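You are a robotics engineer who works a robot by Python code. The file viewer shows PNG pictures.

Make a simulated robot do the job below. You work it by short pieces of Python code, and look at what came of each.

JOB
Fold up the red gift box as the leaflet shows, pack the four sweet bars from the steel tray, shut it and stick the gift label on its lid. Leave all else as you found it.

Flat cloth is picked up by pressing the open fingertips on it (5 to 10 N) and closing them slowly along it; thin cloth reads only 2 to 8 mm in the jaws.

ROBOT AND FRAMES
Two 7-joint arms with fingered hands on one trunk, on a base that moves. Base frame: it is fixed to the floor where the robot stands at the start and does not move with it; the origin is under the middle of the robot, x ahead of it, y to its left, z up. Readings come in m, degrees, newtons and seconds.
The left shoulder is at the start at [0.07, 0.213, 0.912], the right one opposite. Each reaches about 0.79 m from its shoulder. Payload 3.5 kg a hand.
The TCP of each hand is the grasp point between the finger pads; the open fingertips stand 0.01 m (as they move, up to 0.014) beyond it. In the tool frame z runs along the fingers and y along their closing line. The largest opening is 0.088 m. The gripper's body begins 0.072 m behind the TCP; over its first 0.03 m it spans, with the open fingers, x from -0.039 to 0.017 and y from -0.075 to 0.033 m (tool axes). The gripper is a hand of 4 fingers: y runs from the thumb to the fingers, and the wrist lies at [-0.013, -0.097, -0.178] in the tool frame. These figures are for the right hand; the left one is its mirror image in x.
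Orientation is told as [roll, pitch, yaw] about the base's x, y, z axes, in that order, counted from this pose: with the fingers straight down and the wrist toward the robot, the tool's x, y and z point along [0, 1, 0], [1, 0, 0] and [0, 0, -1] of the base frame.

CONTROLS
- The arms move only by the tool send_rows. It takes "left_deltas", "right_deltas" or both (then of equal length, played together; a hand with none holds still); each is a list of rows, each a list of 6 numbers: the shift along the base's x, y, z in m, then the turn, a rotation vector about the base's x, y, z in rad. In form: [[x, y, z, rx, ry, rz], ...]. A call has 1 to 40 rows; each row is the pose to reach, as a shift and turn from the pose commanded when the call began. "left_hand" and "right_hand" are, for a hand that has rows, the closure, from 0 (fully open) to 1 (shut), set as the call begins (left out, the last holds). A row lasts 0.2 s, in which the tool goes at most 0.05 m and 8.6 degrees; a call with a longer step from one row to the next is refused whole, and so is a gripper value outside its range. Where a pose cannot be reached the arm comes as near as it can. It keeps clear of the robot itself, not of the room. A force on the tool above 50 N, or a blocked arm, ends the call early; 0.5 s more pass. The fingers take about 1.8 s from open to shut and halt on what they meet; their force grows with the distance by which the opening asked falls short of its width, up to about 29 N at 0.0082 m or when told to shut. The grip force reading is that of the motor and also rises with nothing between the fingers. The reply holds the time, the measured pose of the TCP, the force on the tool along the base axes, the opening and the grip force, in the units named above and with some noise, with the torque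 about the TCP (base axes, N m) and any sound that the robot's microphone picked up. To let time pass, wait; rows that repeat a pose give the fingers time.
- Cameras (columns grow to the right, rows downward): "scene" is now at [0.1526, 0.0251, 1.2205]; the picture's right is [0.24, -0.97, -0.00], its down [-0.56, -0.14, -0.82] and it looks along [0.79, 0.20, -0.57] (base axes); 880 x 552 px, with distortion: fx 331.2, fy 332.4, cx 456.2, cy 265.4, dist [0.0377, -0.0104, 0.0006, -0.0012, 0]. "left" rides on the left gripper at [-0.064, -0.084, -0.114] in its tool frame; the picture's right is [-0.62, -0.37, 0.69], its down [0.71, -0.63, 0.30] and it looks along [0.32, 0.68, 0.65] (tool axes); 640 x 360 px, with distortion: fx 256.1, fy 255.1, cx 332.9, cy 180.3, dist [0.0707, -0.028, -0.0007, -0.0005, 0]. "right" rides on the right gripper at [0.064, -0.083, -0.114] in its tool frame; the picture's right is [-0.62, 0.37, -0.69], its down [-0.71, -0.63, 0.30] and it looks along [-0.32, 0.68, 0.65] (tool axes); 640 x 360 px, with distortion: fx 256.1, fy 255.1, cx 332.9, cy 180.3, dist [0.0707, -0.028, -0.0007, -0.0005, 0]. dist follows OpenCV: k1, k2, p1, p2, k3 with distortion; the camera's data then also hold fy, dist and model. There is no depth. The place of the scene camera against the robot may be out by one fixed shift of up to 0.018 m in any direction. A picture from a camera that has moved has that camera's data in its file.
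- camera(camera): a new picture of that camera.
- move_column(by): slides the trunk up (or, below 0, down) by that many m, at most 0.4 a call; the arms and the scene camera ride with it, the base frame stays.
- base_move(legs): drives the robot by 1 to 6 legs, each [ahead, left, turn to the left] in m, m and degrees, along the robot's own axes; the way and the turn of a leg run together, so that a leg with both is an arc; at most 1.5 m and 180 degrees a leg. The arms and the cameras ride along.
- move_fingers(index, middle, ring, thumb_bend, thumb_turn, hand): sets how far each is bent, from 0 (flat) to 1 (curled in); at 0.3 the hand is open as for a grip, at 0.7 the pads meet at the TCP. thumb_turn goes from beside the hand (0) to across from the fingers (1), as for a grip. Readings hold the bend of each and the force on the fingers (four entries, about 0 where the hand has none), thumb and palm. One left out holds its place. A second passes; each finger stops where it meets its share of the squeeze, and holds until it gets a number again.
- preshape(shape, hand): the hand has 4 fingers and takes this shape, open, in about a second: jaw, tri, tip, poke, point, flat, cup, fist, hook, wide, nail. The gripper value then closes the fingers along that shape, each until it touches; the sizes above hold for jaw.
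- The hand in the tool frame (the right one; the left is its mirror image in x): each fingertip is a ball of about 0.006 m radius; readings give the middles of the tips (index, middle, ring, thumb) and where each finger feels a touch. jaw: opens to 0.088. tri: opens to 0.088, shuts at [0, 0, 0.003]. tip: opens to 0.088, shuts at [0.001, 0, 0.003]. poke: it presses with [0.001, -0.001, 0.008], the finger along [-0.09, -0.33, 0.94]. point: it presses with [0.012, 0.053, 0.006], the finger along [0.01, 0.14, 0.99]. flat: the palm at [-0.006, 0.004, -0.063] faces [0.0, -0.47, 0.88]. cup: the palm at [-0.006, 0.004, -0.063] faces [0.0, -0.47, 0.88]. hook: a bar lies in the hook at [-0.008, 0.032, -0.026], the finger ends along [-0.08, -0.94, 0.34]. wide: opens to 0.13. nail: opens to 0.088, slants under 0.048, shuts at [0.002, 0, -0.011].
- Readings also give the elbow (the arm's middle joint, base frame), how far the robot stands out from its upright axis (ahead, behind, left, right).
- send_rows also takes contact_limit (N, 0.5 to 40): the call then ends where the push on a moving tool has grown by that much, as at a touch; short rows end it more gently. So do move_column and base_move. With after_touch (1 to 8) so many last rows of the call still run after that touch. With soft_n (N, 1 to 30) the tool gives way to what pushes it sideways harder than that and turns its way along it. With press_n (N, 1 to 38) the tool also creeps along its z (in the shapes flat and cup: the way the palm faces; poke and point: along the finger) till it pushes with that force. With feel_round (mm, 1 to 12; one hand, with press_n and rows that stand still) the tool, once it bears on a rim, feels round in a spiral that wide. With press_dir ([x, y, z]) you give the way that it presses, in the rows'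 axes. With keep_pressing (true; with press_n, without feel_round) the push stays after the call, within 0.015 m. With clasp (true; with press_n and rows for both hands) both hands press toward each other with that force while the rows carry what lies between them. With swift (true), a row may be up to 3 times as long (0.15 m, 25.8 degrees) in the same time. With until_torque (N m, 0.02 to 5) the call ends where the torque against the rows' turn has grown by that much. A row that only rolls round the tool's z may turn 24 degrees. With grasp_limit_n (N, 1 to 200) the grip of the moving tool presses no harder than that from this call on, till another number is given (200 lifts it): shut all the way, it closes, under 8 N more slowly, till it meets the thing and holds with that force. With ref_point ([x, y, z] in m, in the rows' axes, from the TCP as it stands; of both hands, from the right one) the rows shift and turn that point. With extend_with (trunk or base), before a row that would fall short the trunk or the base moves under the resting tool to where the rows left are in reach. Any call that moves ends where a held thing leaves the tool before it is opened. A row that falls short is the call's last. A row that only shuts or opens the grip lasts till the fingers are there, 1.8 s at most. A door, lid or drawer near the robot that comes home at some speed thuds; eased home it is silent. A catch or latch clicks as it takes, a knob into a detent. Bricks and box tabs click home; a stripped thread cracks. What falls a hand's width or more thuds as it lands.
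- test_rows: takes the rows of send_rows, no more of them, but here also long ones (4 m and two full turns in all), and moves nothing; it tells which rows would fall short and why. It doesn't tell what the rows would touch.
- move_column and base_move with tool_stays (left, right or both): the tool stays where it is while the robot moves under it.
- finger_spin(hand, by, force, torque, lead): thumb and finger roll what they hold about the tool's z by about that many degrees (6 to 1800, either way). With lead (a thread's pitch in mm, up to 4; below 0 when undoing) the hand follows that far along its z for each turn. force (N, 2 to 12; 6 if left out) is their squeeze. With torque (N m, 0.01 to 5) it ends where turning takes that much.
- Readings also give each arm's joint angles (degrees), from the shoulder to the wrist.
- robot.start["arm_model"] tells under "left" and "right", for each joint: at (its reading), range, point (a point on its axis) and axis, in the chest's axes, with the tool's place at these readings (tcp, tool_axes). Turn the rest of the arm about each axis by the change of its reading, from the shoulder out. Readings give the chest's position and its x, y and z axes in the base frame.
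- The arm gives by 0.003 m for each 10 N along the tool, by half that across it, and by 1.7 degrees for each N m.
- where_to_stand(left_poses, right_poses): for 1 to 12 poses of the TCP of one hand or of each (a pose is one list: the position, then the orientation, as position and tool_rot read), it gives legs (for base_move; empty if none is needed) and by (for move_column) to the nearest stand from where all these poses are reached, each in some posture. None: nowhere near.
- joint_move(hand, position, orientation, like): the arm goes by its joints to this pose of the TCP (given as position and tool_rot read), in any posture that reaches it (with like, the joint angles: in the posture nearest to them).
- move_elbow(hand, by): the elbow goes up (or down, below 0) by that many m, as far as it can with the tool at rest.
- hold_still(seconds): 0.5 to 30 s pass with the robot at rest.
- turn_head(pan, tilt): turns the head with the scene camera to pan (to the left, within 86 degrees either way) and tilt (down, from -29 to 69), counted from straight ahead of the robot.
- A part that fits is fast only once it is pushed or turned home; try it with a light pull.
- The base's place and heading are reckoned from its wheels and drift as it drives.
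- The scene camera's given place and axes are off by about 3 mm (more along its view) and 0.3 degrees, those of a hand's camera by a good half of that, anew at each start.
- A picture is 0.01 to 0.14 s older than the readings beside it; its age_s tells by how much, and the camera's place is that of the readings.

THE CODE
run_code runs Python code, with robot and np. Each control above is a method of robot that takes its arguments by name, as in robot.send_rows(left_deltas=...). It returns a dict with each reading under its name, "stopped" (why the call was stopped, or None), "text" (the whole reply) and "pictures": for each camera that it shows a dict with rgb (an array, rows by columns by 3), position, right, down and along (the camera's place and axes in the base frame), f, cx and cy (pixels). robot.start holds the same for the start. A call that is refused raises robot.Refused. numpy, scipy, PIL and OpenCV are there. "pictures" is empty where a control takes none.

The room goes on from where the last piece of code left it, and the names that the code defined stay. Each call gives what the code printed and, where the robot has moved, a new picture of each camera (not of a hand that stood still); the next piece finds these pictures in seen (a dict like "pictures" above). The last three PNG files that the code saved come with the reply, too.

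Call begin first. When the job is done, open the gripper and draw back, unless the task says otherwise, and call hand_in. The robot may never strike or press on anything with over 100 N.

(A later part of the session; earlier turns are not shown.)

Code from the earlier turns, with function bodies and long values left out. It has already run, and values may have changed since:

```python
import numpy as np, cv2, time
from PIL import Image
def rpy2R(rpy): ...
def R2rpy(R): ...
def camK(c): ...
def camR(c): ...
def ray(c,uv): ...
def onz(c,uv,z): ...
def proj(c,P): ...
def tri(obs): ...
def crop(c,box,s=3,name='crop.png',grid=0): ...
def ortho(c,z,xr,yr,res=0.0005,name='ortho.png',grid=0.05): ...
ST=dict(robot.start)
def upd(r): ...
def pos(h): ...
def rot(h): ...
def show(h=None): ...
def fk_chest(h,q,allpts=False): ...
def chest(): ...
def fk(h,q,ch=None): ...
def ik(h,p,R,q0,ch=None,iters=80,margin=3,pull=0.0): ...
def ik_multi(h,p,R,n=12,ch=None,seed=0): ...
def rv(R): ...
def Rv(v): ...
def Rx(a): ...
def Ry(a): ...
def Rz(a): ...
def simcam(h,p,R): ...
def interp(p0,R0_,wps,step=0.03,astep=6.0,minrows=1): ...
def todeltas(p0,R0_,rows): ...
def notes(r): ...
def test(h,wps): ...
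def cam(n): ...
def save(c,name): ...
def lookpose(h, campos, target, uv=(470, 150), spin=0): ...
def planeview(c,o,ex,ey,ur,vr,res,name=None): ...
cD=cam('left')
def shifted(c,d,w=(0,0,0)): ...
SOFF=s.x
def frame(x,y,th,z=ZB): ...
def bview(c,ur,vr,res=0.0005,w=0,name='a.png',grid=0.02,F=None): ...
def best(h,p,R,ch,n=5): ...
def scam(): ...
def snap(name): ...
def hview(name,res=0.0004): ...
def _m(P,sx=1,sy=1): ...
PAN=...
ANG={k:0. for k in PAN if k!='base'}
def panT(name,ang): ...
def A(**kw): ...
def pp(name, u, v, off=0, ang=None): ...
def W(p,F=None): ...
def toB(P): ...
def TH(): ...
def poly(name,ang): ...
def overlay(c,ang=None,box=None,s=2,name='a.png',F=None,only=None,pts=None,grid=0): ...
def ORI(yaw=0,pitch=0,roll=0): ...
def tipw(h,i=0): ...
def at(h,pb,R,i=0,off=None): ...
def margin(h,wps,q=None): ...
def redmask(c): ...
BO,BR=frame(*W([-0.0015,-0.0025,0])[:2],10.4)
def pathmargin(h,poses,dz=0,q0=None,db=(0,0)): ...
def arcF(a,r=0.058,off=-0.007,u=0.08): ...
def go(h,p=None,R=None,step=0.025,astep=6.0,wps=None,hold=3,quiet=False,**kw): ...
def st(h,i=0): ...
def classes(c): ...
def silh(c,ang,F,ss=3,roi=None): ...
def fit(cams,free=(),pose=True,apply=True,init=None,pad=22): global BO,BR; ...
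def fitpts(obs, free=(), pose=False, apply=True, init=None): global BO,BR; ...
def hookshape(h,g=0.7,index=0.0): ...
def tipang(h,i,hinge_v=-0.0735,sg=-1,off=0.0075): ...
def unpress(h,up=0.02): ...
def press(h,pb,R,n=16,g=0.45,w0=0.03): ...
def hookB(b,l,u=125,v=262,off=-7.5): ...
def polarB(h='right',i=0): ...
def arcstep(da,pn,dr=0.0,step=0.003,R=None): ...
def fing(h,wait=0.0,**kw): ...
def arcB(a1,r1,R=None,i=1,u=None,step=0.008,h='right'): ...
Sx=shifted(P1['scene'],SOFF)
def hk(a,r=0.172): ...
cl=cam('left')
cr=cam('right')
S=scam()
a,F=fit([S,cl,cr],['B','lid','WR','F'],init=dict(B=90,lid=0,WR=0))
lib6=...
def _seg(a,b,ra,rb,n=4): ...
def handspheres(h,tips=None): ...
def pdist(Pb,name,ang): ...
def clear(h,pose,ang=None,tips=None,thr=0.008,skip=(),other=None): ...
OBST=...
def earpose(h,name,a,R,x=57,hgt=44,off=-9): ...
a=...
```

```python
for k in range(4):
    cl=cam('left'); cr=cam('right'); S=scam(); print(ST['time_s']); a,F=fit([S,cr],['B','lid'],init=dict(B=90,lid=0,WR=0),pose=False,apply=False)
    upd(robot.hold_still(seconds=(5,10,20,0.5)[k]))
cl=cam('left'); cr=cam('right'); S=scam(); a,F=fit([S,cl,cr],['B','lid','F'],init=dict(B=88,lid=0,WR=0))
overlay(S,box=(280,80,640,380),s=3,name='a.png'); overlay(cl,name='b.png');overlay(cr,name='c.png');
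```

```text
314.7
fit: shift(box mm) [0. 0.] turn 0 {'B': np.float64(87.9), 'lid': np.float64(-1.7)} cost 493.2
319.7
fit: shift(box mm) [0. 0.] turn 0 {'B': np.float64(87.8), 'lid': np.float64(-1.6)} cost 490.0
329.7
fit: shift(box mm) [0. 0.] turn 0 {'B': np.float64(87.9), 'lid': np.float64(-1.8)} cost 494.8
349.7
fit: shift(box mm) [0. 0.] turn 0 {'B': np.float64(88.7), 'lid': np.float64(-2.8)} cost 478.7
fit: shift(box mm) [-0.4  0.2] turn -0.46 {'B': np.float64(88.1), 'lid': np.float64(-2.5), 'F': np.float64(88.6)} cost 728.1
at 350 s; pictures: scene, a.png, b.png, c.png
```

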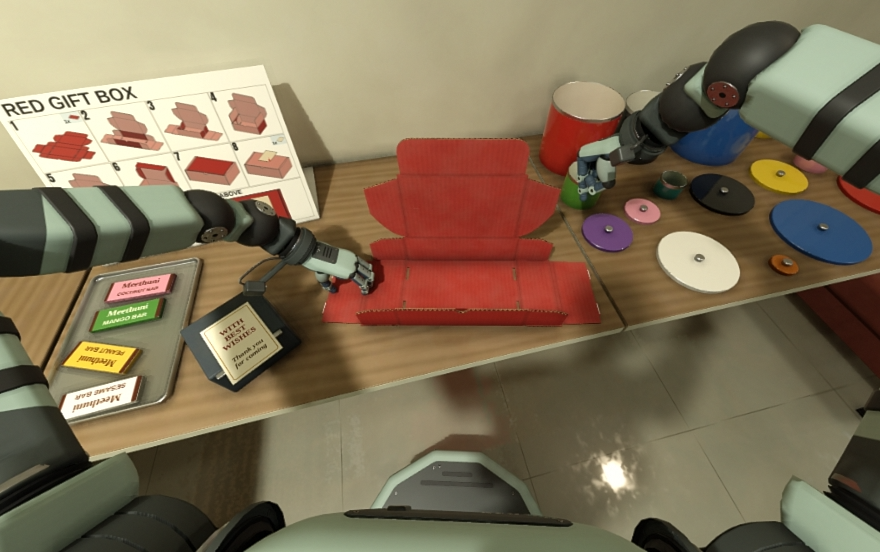

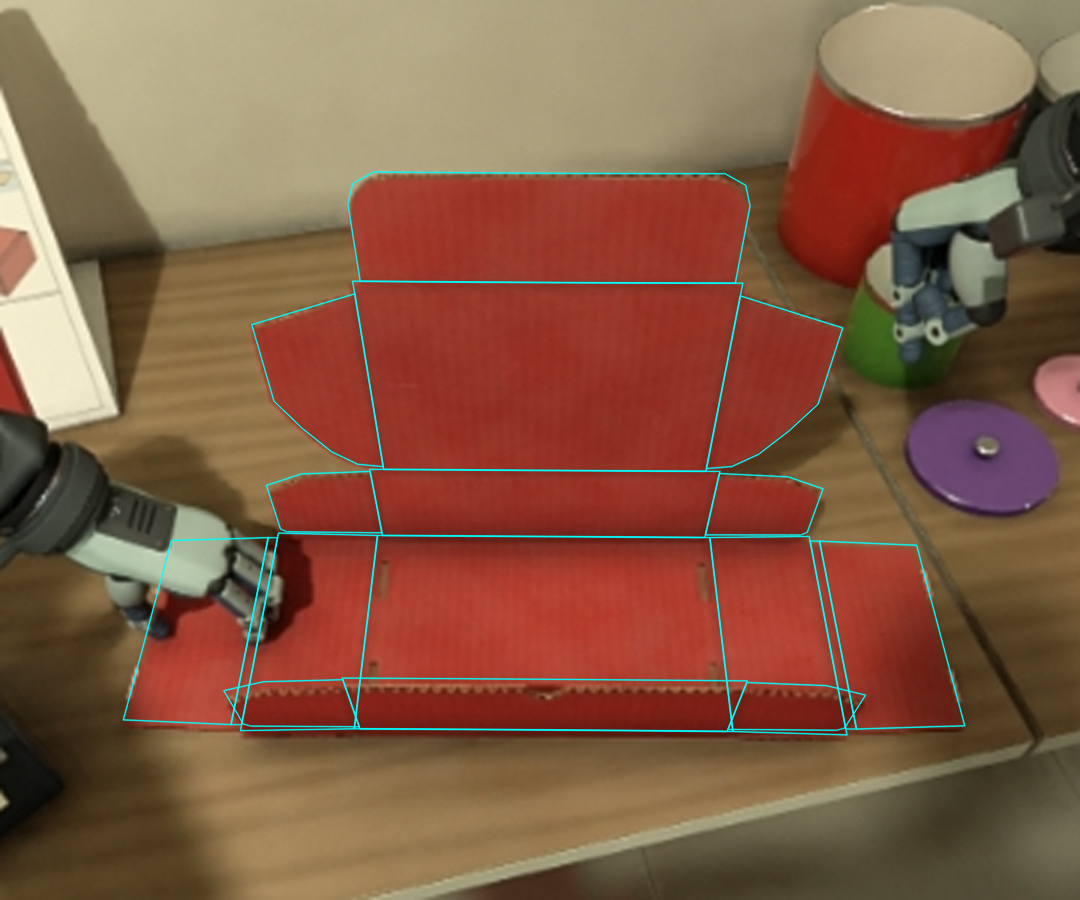

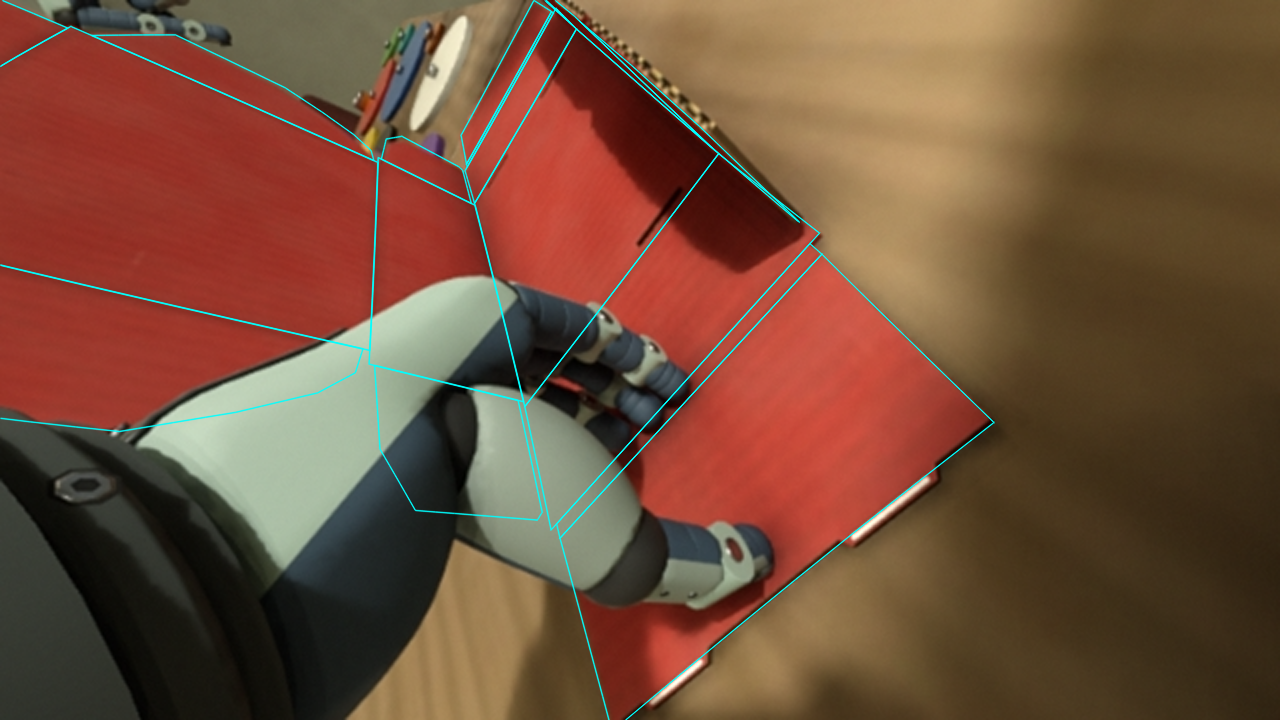

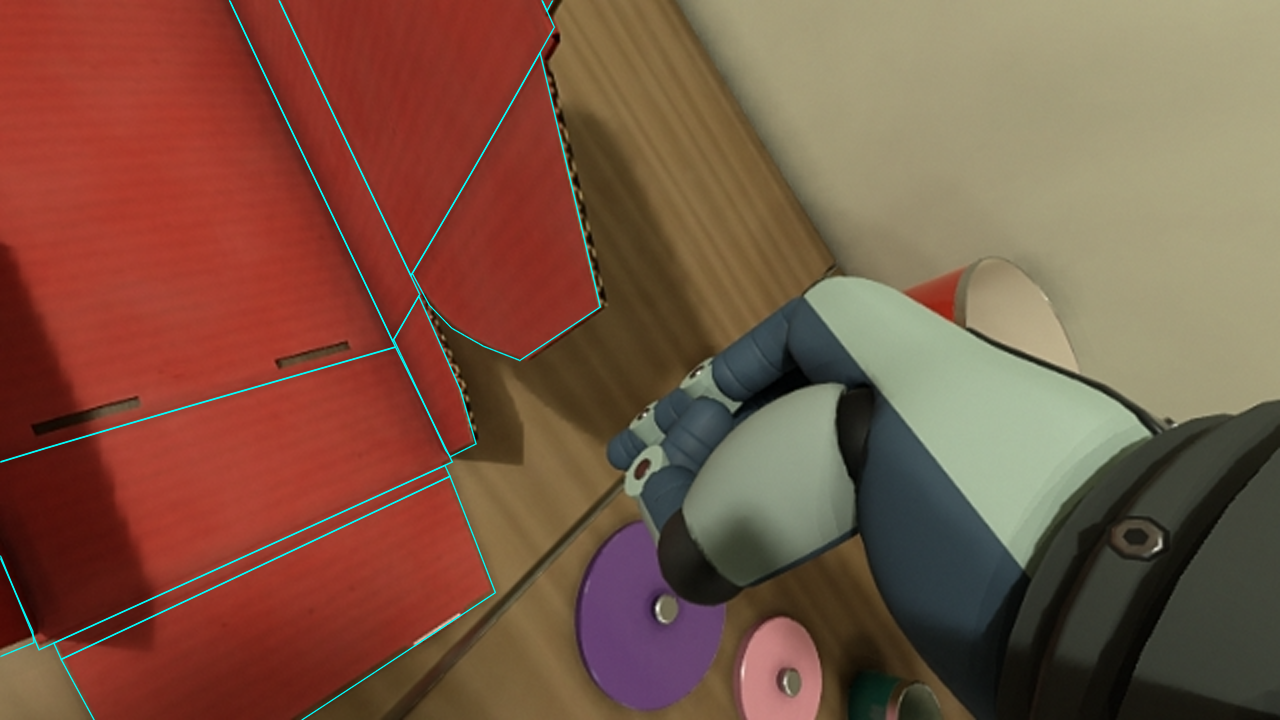

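```python
ANG.update(B=87,lid=0,F=87)
def lerpori(a,keys):
    ks=[k for k,_ in keys]; vals=np.array([v for _,v in keys],float)
    return ORI(*[np.interp(a,ks,vals[:,j]) for j in range(3)])
kBR=[(-10,(85,-32,0)),(50,(80,-30,-3)),(90,(70,-30,-5)),(130,(60,-30,-5))]
def check(h,wps,angs=None,**kw):
    worst={}
    for j,P in enumerate(wps):
        for k,v in clear(h,P,angs[j] if angs else None,**kw).items(): worst[k]=min(worst.get(k,99),v)
    return worst
def checkpath(h,wps,ang=None,**kw):
    rows=interp(pos(h),rot(h),wps,0.006,3); return check(h,rows,[ang or ANG]*len(rows),**kw),margin(h,wps)[0]
P0_=earpose('right','BR',-8,lerpori(-8,kBR)); pre=(P0_[0]+BR@[0.04,0,0.03],P0_[1])
print(checkpath('right',[pre,P0_]))
As=np.arange(0,129,8); print(check('right',[earpose('right','BR',a,lerpori(a,kBR)) for a in As],[A(BR=a) for a in As]))
r=go('right',wps=[pre],step=0.02); r=go('right',wps=[P0_],step=0.01); st('right')
for a0,a1 in ((0,40),(48,88),(96,128)):
    r=go('right',wps=[earpose('right','BR',a,lerpori(a,kBR)) for a in np.arange(a0,a1+1,8)],step=0.006); st('right')
cl=cam('left'); cr=cam('right'); S=scam()
overlay(S,A(BR=128),box=(300,180,620,360),s=3,name='a.png'); overlay(cr,A(BR=128),name='b.png');
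```

```text
({'indextip-BR': 6.2, 'index-BR': 5.0}, [36, 42, 49, 55, 61, 64, 55, 45, 48, 51])
{'index-BR': -3.1, 'thumbtip-BR': 7.9, 'indextip-BR': -1.5, 'thumb-BR': 7.2}
right tip [166.1  93.5  43.3] F [-0.3 -0.   0.2] ff [0.0, 0.0, 0.0, 0.1, 0.0, 0.1] touch None J [  89   42   65   62    1  -63 -108]
right tip [164.   44.4  43.8] F [1.6 0.8 0. ] ff [1.5, 0.0, 0.0, 0.1, 0.0, 0.0] touch [[0.0061, 0.0077, -0.0093], None, None, None] J [  96   55   61   87    4  -46 -110]
right tip [123.7  19.7  47.6] F [1.7 0.6 0.4] ff [0.8, 0.0, 0.1, 0.0, 0.0, 0.2] touch [[0.0039, 0.0083, 0.004], None, None, None] J [  97   61   61  107    2  -20 -107]
right tip [92.3 19.7 46.9] F [-0.1 -0.7  1.2] ff [1.1, 0.1, 0.1, 0.0, 0.1, 0.0] touch [[0.002, 0.0045, -0.0086], None, None, None] J [  95   57   62  114    0    0 -102]
at 365 s; pictures: scene, right, a.png, b.png
```

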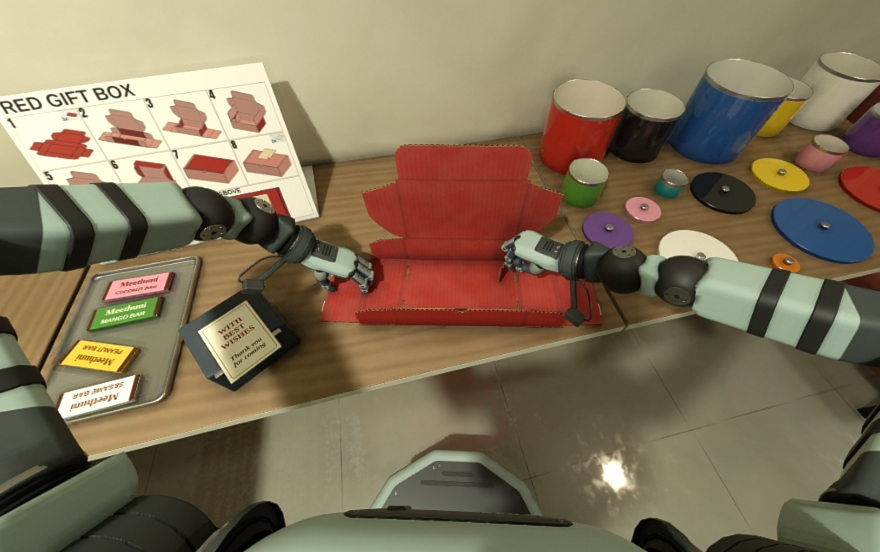

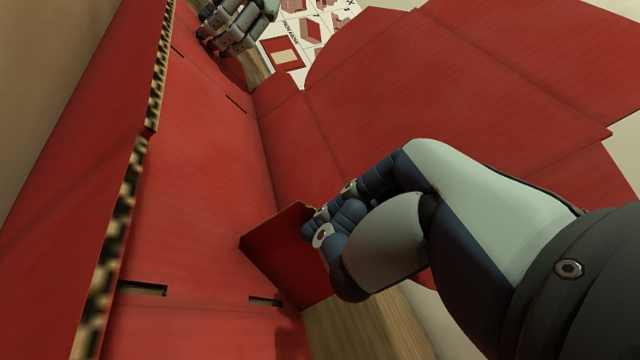

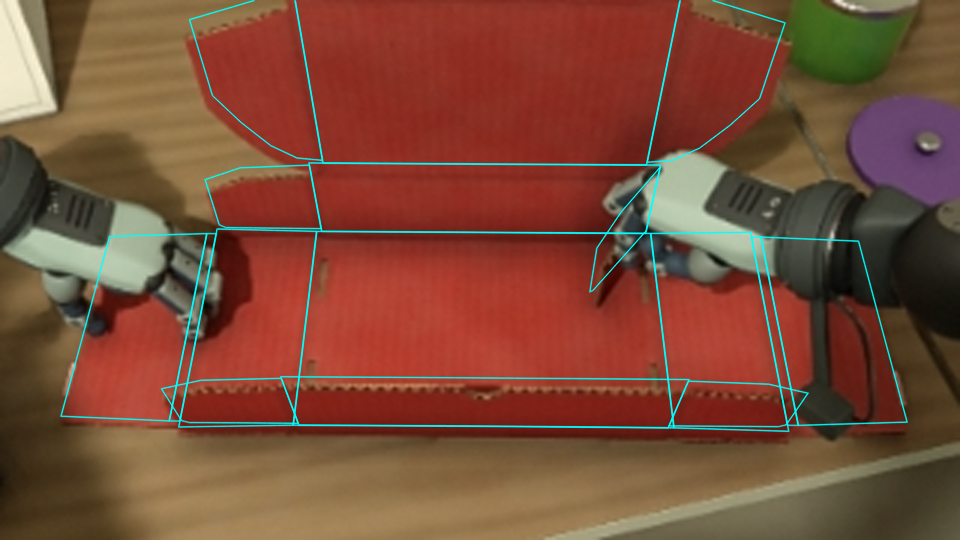

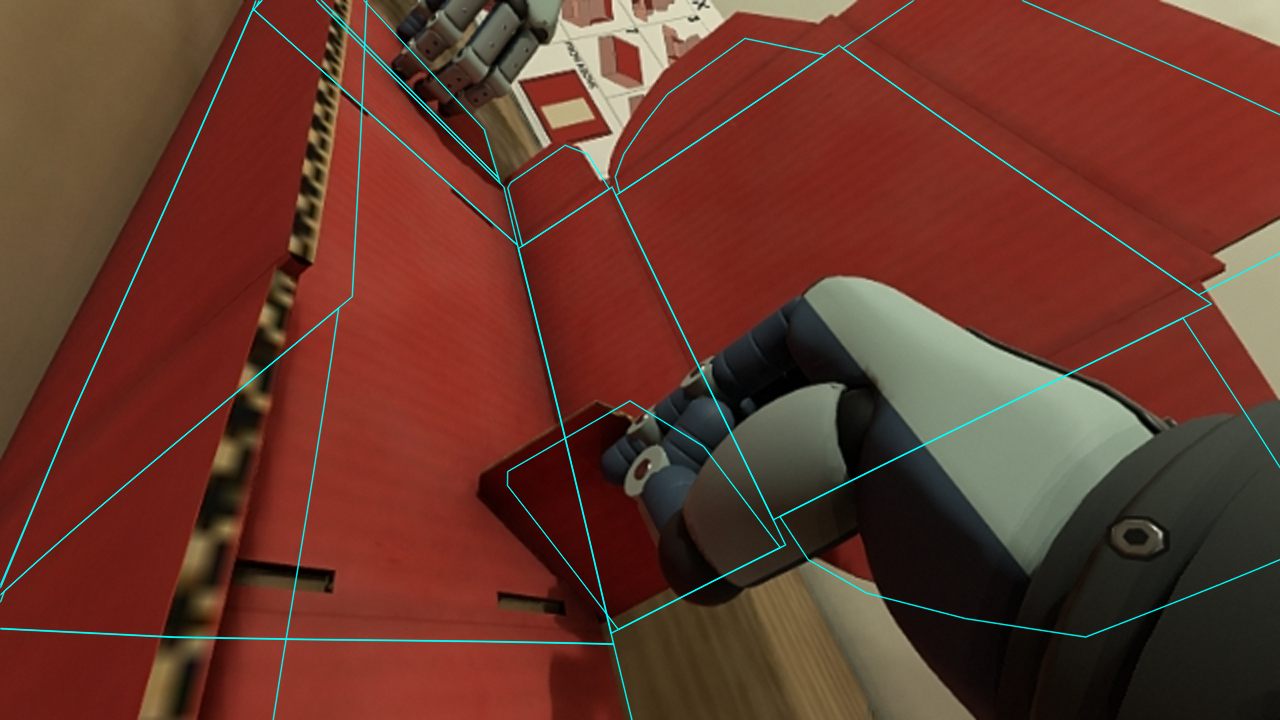

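```python
r=go('right',wps=[earpose('right','BR',a,lerpori(a,kBR)) for a in np.arange(120,55,-8)],step=0.006); st('right')
r=go('right',pos('right')+BR@[0.02,-0.02,0.05]); upd(robot.hold_still(seconds=1))
cl=cam('left'); cr=cam('right'); S=scam(); fit([S],['B'],init=dict(BR=85,lid=-1))
overlay(S,box=(300,180,620,360),s=4,name='a.png',grid=20); overlay(cr,name='b.png',grid=20);
```

```text
right tip [145.3  37.3  46. ] F [0.1 0.5 0.3] ff [0.0, 0.0, 0.1, 0.0, 0.0, 0.0] touch None J [  98   56   58   94    2  -37 -108]
fit: shift(box mm) [ 0.2 -6.1] turn -0.42 {'B': np.float64(88.8)} cost 246.5
at 372 s; pictures: scene, right, a.png, b.png
```

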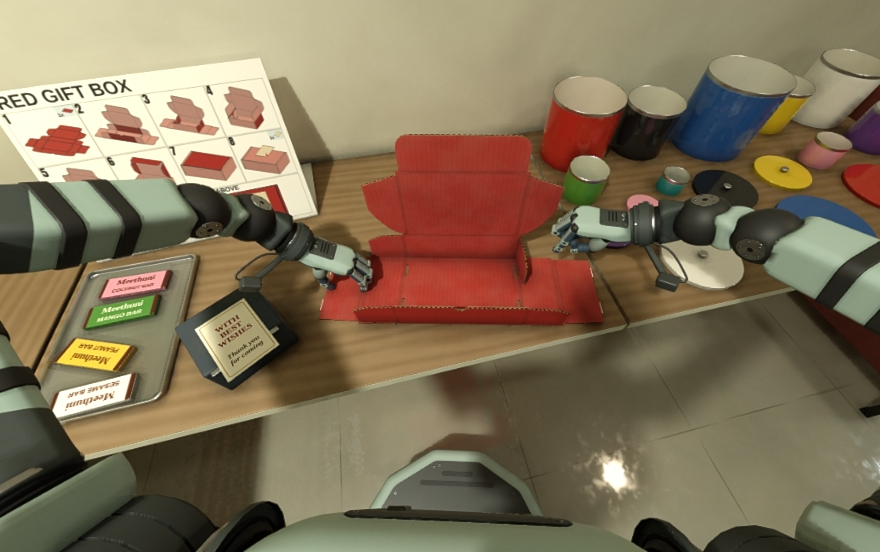

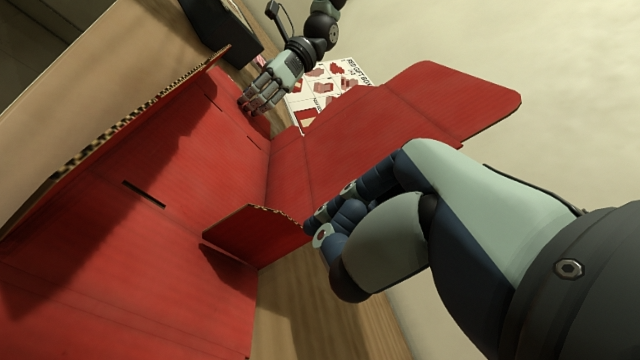

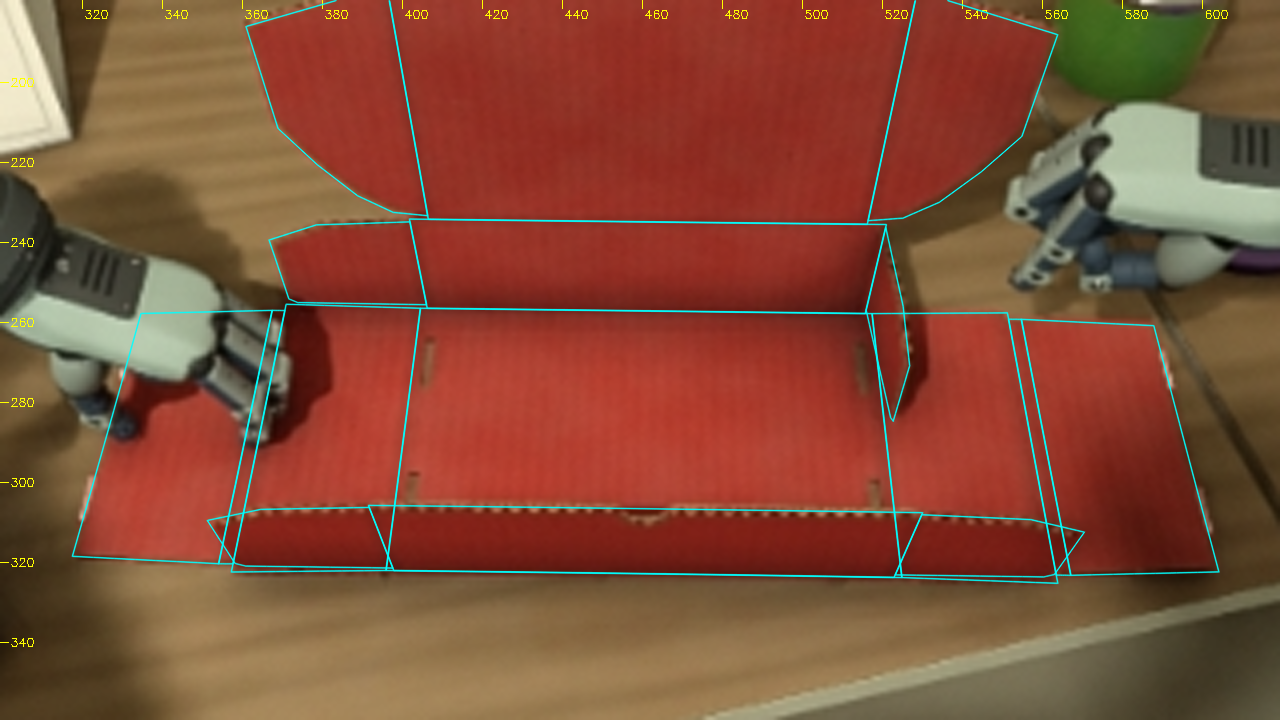

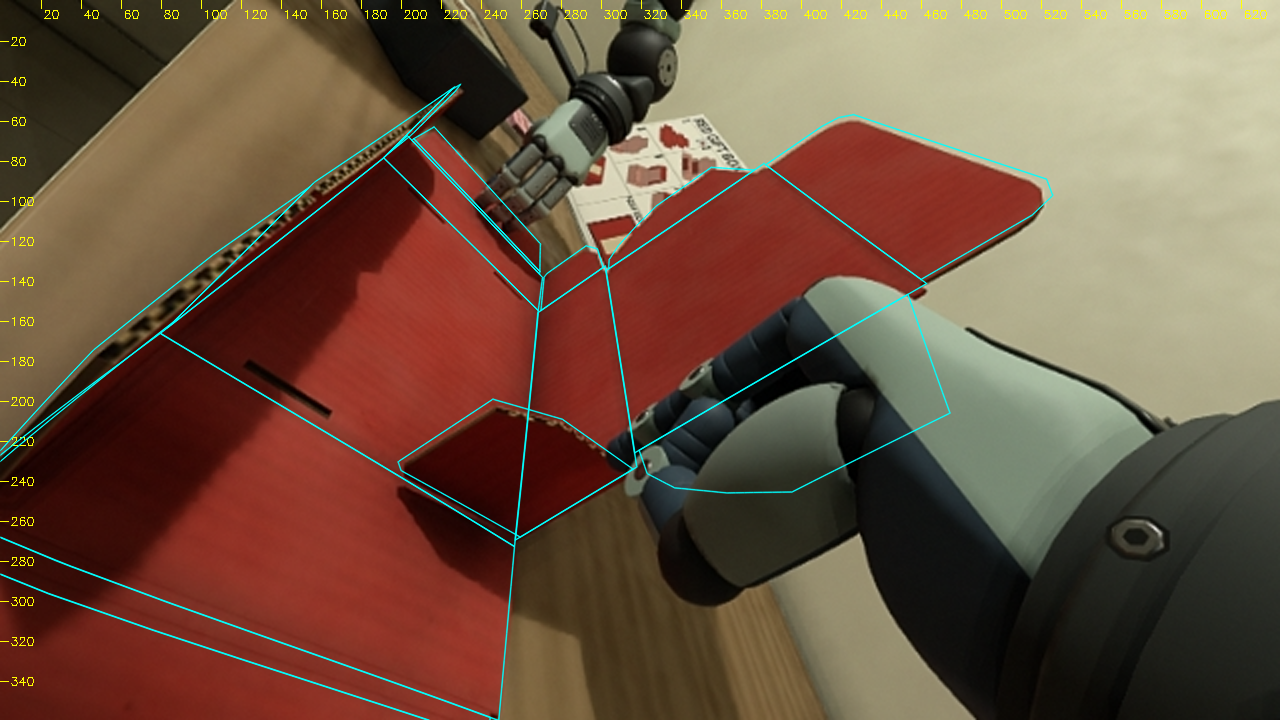

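```python
SOFF=SOFF+np.array([0.0035,-0.002,0])
S=scam(); fit([S],['B'])
fitpts([(cr,(246,203),'BR',183,126),(cr,(201,235),'BR',183,80)],['BR'])
r=go('right',wps=[earpose('right','BR',62,lerpori(62,kBR))],step=0.01)
r=go('right',wps=[earpose('right','BR',a,lerpori(a,kBR)) for a in list(np.arange(70,130,8))+[133]],step=0.006); st('right')
r=go('right',wps=[earpose('right','BR',a,lerpori(a,kBR)) for a in np.arange(124,65,-8)],step=0.006)
r=go('right',pos('right')+BR@[0.025,-0.02,0.05]); upd(robot.hold_still(seconds=1))
cr=cam('right'); ANG['BR']=90; overlay(cr,name='b.png',grid=20)
kFR=[(-10,(70,-30,0)),(50,(75,-30,0)),(90,(80,-30,0)),(130,(85,-30,0))]
P0_=earpose('right','FR',-8,lerpori(-8,kFR)); pre=(P0_[0]+BR@[0.0,0,0.045],P0_[1])
print(checkpath('right',[pre,P0_]))
As=np.arange(0,133,6); print(check('right',[earpose('right','FR',a,lerpori(a,kFR)) for a in As],[A(FR=a) for a in As]))
```

```text
fit: shift(box mm) [2.1 3.5] turn 0.01 {'B': np.float64(88.8)} cost 212.6
fitpts: shift [0. 0.] turn 0 {'BR': np.float64(85.0)} res [ 3.1  0.7  0.7 -0.2]
right tip [76.6 27.7 45.1] F [ 1.9  0.4 -0.5] ff [0.8, 0.1, 0.0, 0.0, 0.0, 0.0] touch [[0.0021, 0.0078, 0.0059], None, None, None] J [  96   57   60  116   -1    3 -101]
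({'indextip-FR': 7.0}, [30, 22, 16, 17, 19])
{'index-FR': -0.6, 'indextip-FR': -0.3}
at 386 s; pictures: scene, right, b.png
```

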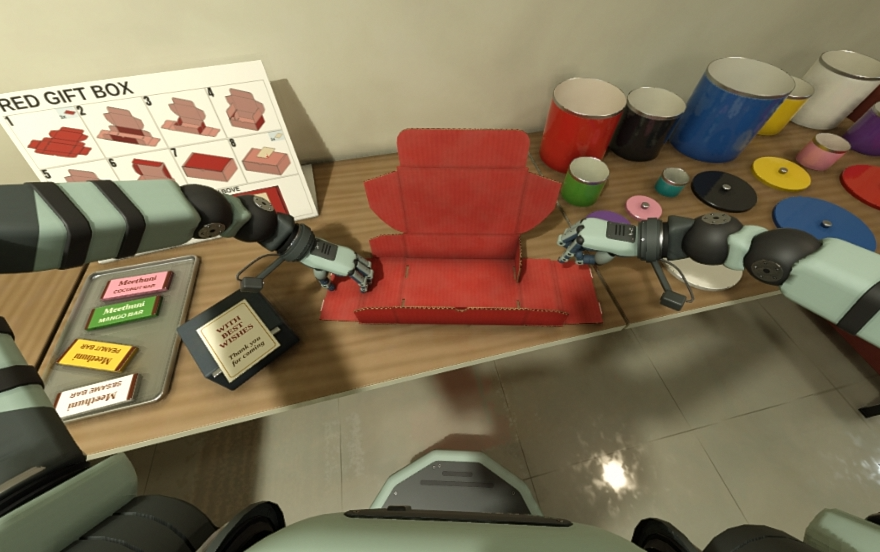

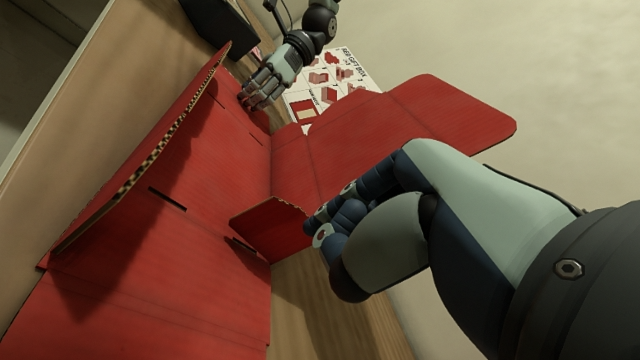

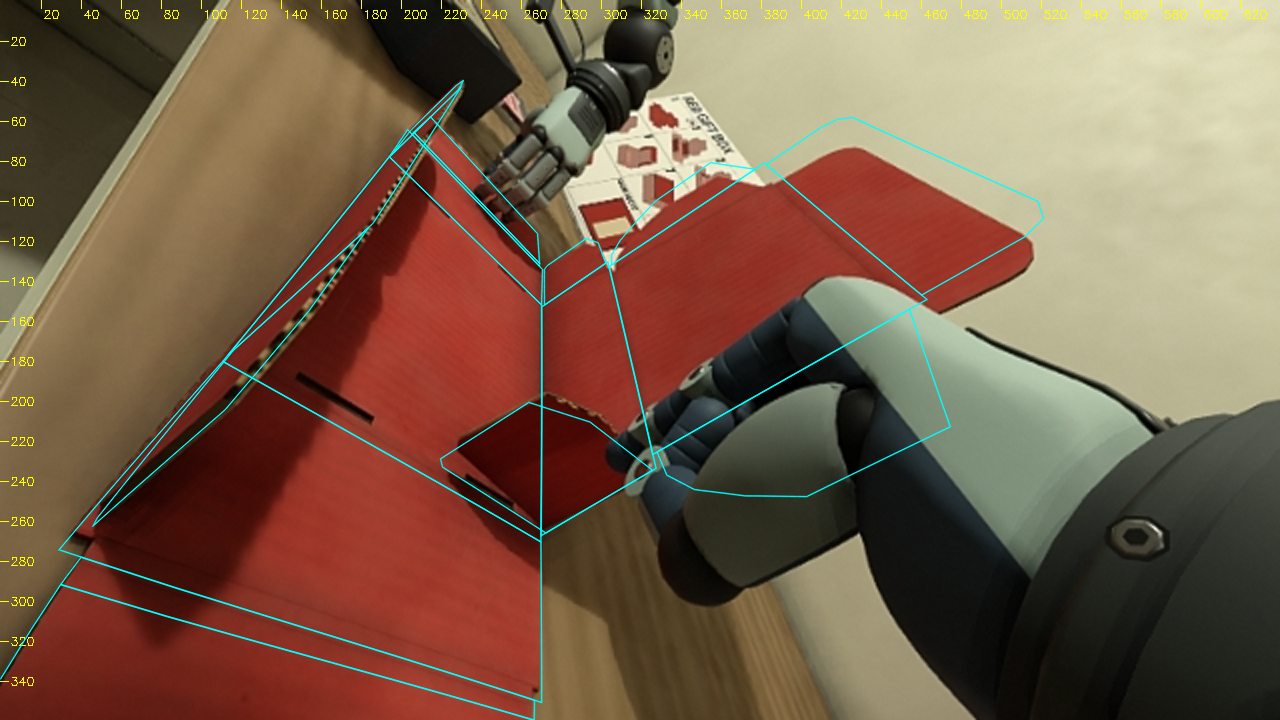

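```python
S=scam(); fit([S,cr],['B'],pose=False,init=dict(BR=96,B=84))
r=go('right',wps=[pre],step=0.02); r=go('right',wps=[P0_],step=0.01); st('right')
for a0,a1 in ((0,40),(48,88),(96,128)):
    r=go('right',wps=[earpose('right','FR',a,lerpori(a,kFR)) for a in np.arange(a0,a1+1,8)],step=0.006); st('right')
r=go('right',wps=[earpose('right','FR',a,lerpori(a,kFR)) for a in np.arange(120,65,-8)],step=0.006)
r=go('right',pos('right')+BR@[0.05,0.0,0.05]); upd(robot.hold_still(seconds=1))
cr=cam('right'); S=scam(); fit([S],['B'],init=dict(FR=90));
overlay(S,box=(300,180,620,360),s=4,name='a.png',grid=20); overlay(cr,name='b.png',grid=20);
```

```text
fit: shift(box mm) [0. 0.] turn 0 {'B': np.float64(84.0)} cost 705.5
right tip [168.1 -92.2  43.3] F [ 0.6 -0.6  0.4] ff [0.0, 0.1, 0.1, 0.1, 0.0, 0.1] touch None J [ 112   84   47  127   12  -23 -114]
right tip [161.5 -45.   46.6] F [ 0.9 -0.8 -0.8] ff [0.9, 0.0, 0.0, 0.0, 0.0, 0.0] touch [[-0.0034, 0.0059, 0.0042], None, None, None] J [ 110   72   48  115    6  -30 -110]
right tip [125.7 -20.   46.4] F [-0.2  0.6  0. ] ff [0.7, 0.0, 0.1, 0.0, 0.0, 0.0] touch [[0.0044, 0.0067, 0.0027], None, None, None] J [ 103   61   54  107    4  -33 -108]
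right tip [ 82.3 -24.2  46.4] F [-0.3 -0.6  0.6] ff [0.8, 0.0, 0.0, 0.0, 0.1, 0.1] touch [[0.0035, 0.0066, 0.0033], None, None, None] J [ 102   55   55  107    2  -32 -107]
fit: shift(box mm) [0.1 0.9] turn 0.22 {'B': np.float64(84.2)} cost 268.8
at 404 s; pictures: scene, right, a.png, b.png
```

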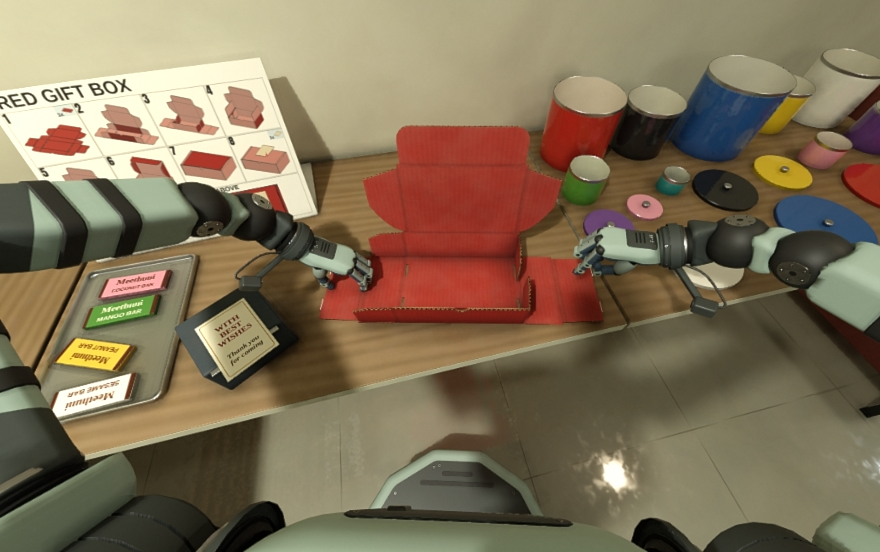

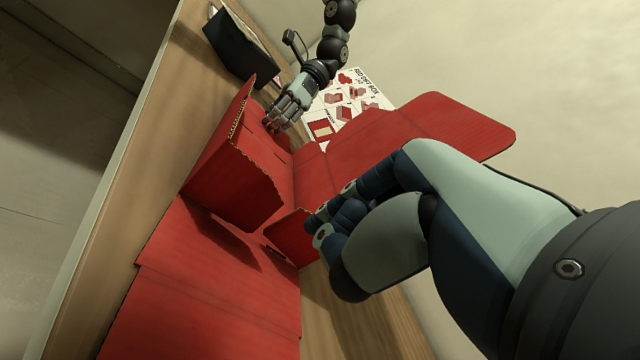

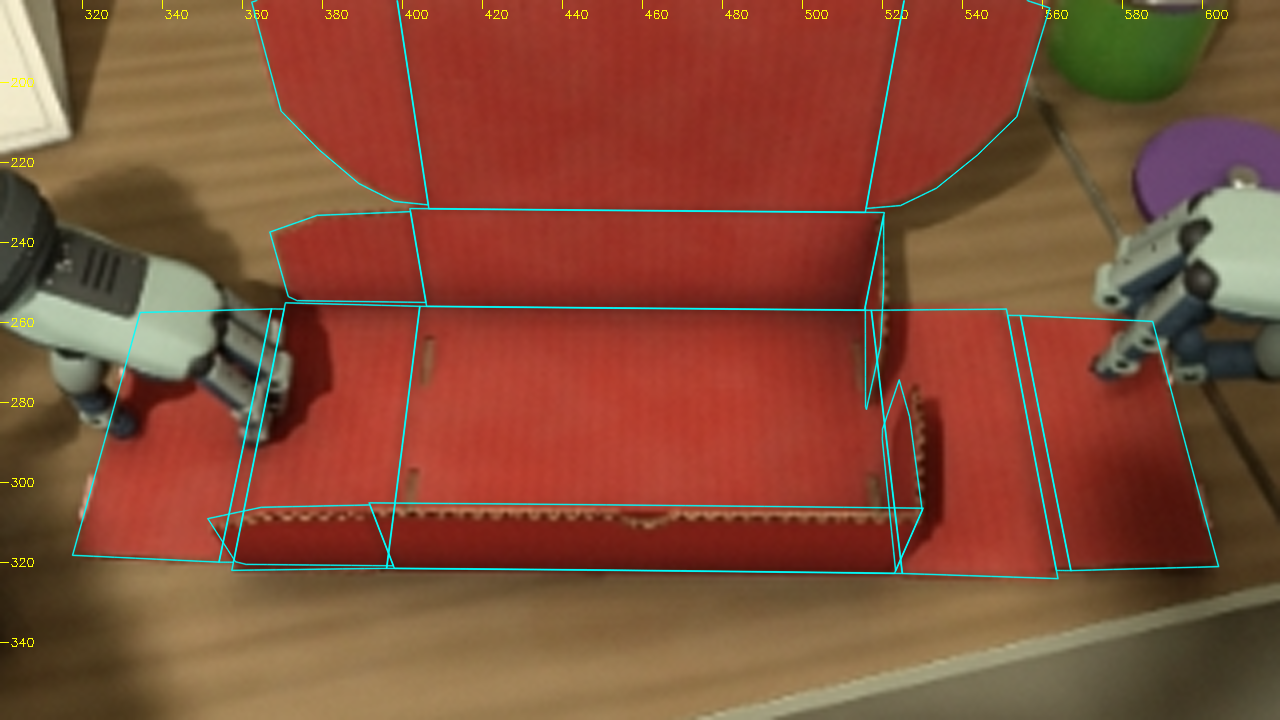

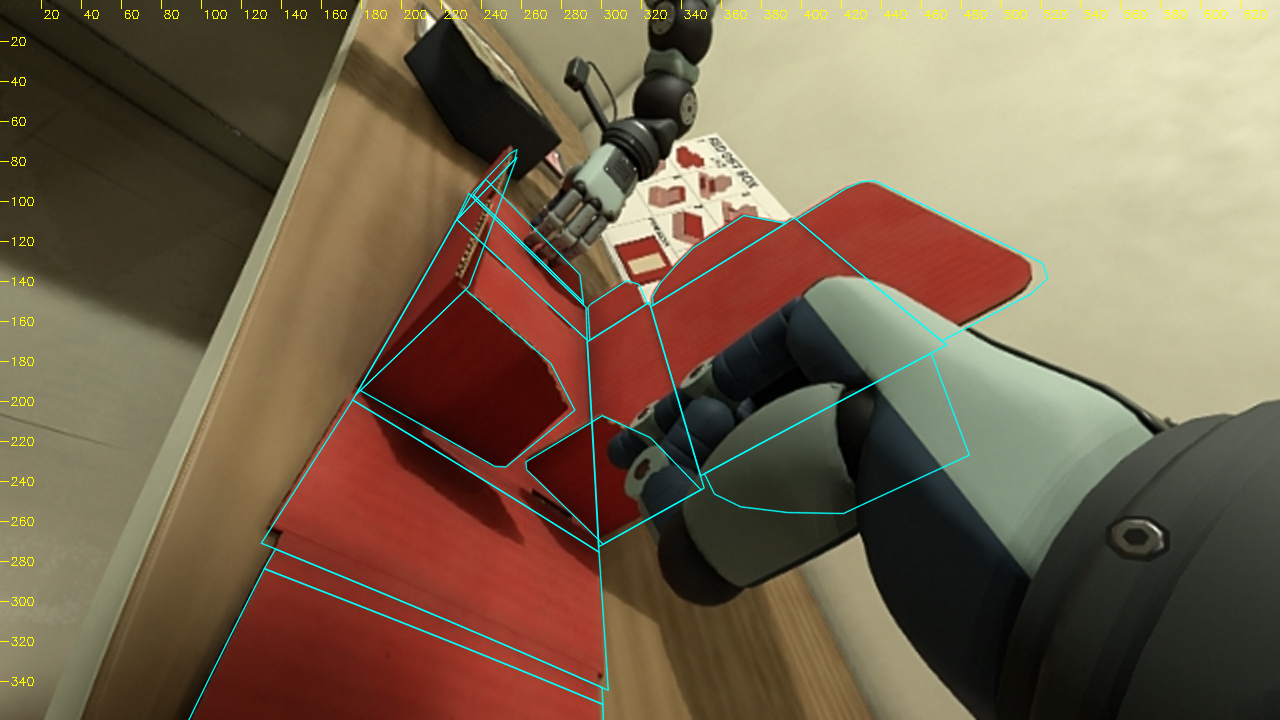

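```python
ANG.update(F=85,FR=86,BR=95)
upd(robot.preshape(shape='jaw',hand='right'))
RR_=ORI(90,0)
r=go('right',W([0.218,0.0,0.07]),RR_,right_hand=0.45)
press('right',[0.218,0.0],RR_,16)
unpress('left',0.10)
upd(robot.preshape(shape='poke',hand='left')); upd(robot.hold_still(seconds=2)); print(ST['left_fingertips'])
def mir(k): return [(a,(-y,p,-r)) for a,(y,p,r) in k]
kBL=mir(kBR); kFL=mir(kFR)
S=scam(); fit([S],['B'])
P0_=earpose('left','BL',-8,lerpori(-8,kBL)); pre=(P0_[0]+BR@[-0.04,0,0.04],P0_[1])
print(checkpath('left',[pre,P0_]))
As=np.arange(0,133,6); print(check('left',[earpose('left','BL',a,lerpori(a,kBL)) for a in As],[A(BL=a) for a in As]))
print(check('left',[earpose('left','FL',a,lerpori(a,kFL)) for a in [-8]+list(As)],[A(BL=92,FL=a) for a in [0]+list(As)]))
```

```text
right tip [189.5  -3.5   6. ] F [ 1.7 -1.7 17.3] ff [5.0, 4.7, 0.0, 0.0, 7.8, 0.0] touch [[0.008, 0.0307, 0.0107], [-0.0058, 0.0307, 0.0091], None, [0.0042, -0.0354, 0.0105]] J [ 115   48   44   93   31  -40 -124]
[[-0.0021, -0.0004, 0.0025], [0.0078, -0.0027, -0.0391], [0.0214, -0.006, -0.0461], [-0.0052, -0.0023, -0.0346]]
fit: shift(box mm) [-0.3  0.4] turn -0.02 {'B': np.float64(84.3)} cost 267.5
({'indextip-BL': 5.6, 'index-BL': 4.1, 'thumb-BL': 7.7}, [37, 47, 55, 50, 53, 56])
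{'index-BL': -3.8, 'indextip-BL': -1.9, 'thumb-BL': 6.9, 'cam-disp': 7.5}
{'index-FL': -0.1, 'indextip-FL': -0.1}
at 420 s; pictures: scene, right, left
```

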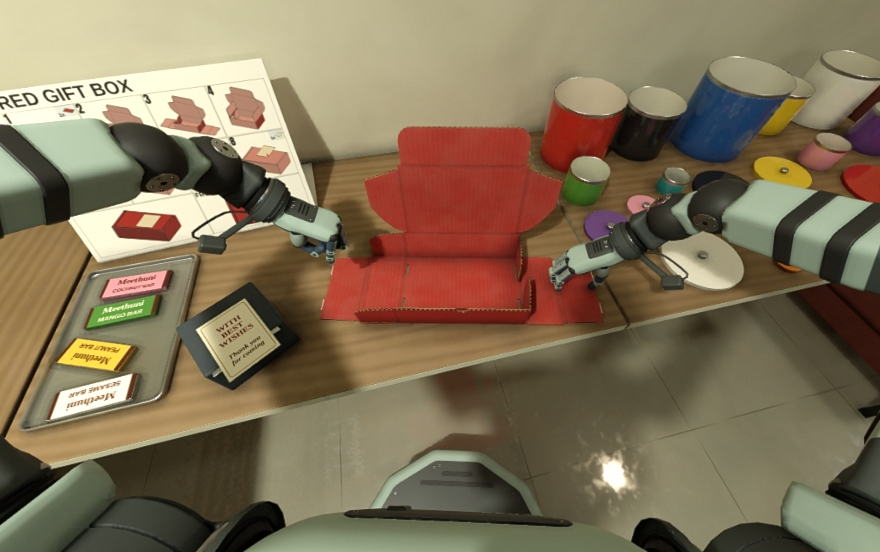

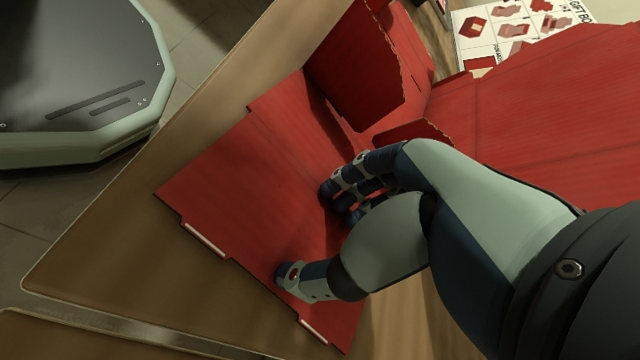

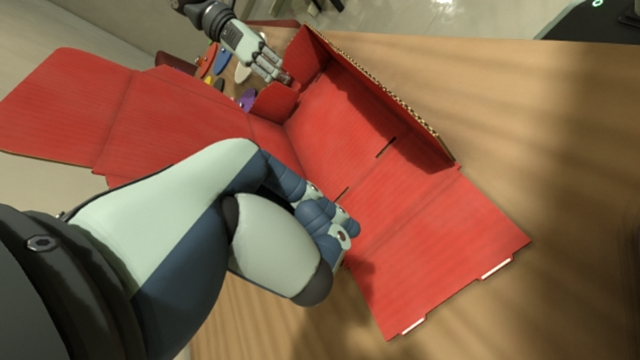

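```python
def drawobst(c,box,s=3,name='a.png'):
    o=crop(c,box,s,None,20)
    for nm,(ce,hs,Rm) in OBST.items():
        V=np.array([[i,j,k] for i in(-1,1) for j in(-1,1) for k in(-1,1)]); P=ce+(V*hs)@Rm.T; uv=((proj(c,P)-box[:2]+.5)*s).astype(int)
        for a in range(8):
            for b in range(a):
                if np.abs(V[a]-V[b]).sum()==2: cv2.line(o,tuple(uv[a]),tuple(uv[b]),(0,255,255),1)
    Image.fromarray(o).save(name)
Dc=[tri([(Sx,a),(cD,b)]) for a,b in (((371,315),(404,118)),((307.5,343),(407,245)),((330,383),(537,287)),((399,346),(523,56)))]
for x in Dc: print(x)
Q=np.array([x[0] for x in Dc]); ax=(Q[0]+Q[1]-Q[2]-Q[3]); print(np.degrees(np.arctan2(ax[1],ax[0])),np.linalg.norm(ax)/2,np.linalg.norm(Q[0]-Q[1]))
OBST['leaflet']=(np.array([0.77,0.575,0.89]),np.array([0.012,0.225,0.16]),Rz(32)@Ry(29))
drawobst(S,(0,40,360,420))
```

```text
(array([0.5648, 0.3305, 0.8556]), [0.0014, 0.0014])
(array([0.4913, 0.4134, 0.8325]), [0.0011, 0.0011])
(array([0.4355, 0.3292, 0.8237]), [0.001, 0.001])
(array([0.5508, 0.2688, 0.8127]), [0.0011, 0.0011])
64.43237973371374 0.08487008583579408 0.1132139823073923
at 420 s; pictures: a.png
```

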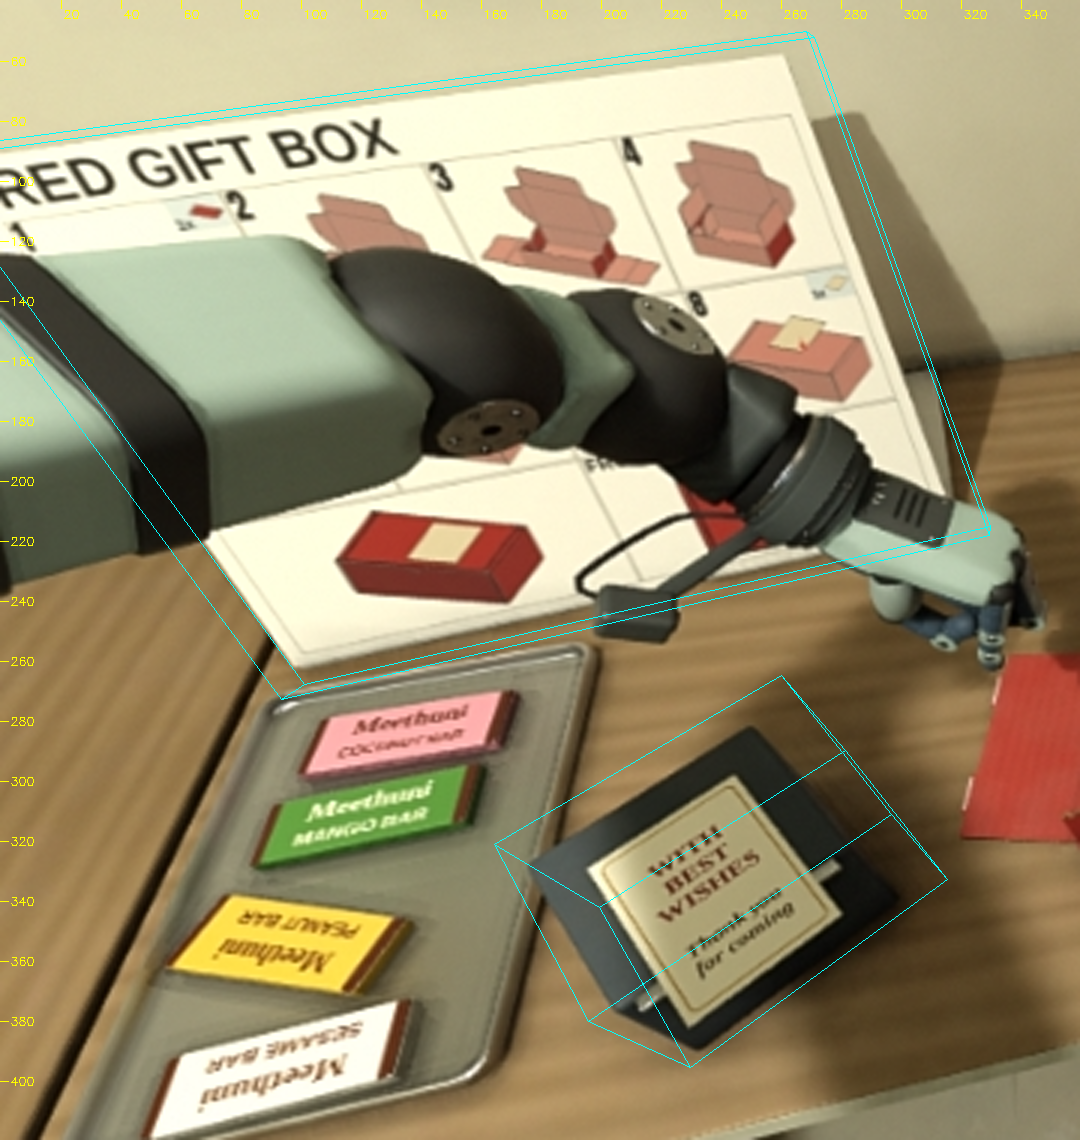

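```python
kBL=[(-10,(-80,-27,0)),(50,(-78,-27,3)),(90,(-70,-30,5)),(130,(-60,-30,5))]
P0_=earpose('left','BL',-8,lerpori(-8,kBL)); pre=(P0_[0]+BR@[-0.04,0,0.04],P0_[1])
print(checkpath('left',[pre,P0_]))
r=go('left',wps=[pre],step=0.02); r=go('left',wps=[P0_],step=0.01); st('left')
for a0,a1 in ((0,40),(48,88),(96,128)):
    r=go('left',wps=[earpose('left','BL',a,lerpori(a,kBL)) for a in np.arange(a0,a1+1,8)],step=0.006); st('left')
r=go('left',wps=[earpose('left','BL',a,lerpori(a,kBL)) for a in np.arange(120,65,-8)],step=0.006)
r=go('left',pos('left')+BR@[-0.025,-0.02,0.05]); upd(robot.hold_still(seconds=1))
cl=cam('left'); S=scam(); fit([S],['B'],init=dict(BL=90));
overlay(S,box=(300,180,620,360),s=4,name='a.png',grid=20); overlay(cl,name='b.png',grid=20);
```

```text
({'indextip-BL': 5.6, 'index-BL': 4.0, 'thumbtip-BL': 8.0, 'thumb-BL': 6.0, 'palm-WL': 6.7}, [39, 50, 59, 62, 65])
left tip [-167.1   93.8   40. ] F [ 0.3  0.1 -0.3] ff [0.1, 0.0, 0.0, 0.0, 0.0, 0.0] touch None J [101  46  48  75 -10 -49 -97]
left tip [-162.8   49.3   48.1] F [-0.9  0.8  0.6] ff [1.3, 0.0, 0.0, 0.0, 0.0, 0.1] touch [[-0.0069, 0.0101, -0.0086], None, None, None] J [ 108   55   45   94   -4  -38 -103]
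left tip [-125.2   19.6   47.4] F [-0.6  0.9 -0.6] ff [0.6, 0.0, 0.0, 0.0, 0.0, 0.0] touch [[-0.0055, 0.0046, 0.0019], None, None, None] J [ 108   60   44  111   -7  -15 -103]
left tip [-81.6  29.9  50.1] F [-0.8  0.3  0.2] ff [0.9, 0.0, 0.1, 0.1, 0.1, 0.1] touch [[-0.0017, 0.0041, 0.0071], None, None, None] J [107  55  48 117  -7   4 -97]
fit: shift(box mm) [ 0.4 -0.2] turn 0.05 {'B': np.float64(87.3)} cost 270.5
at 440 s; pictures: scene, left, a.png, b.png
```

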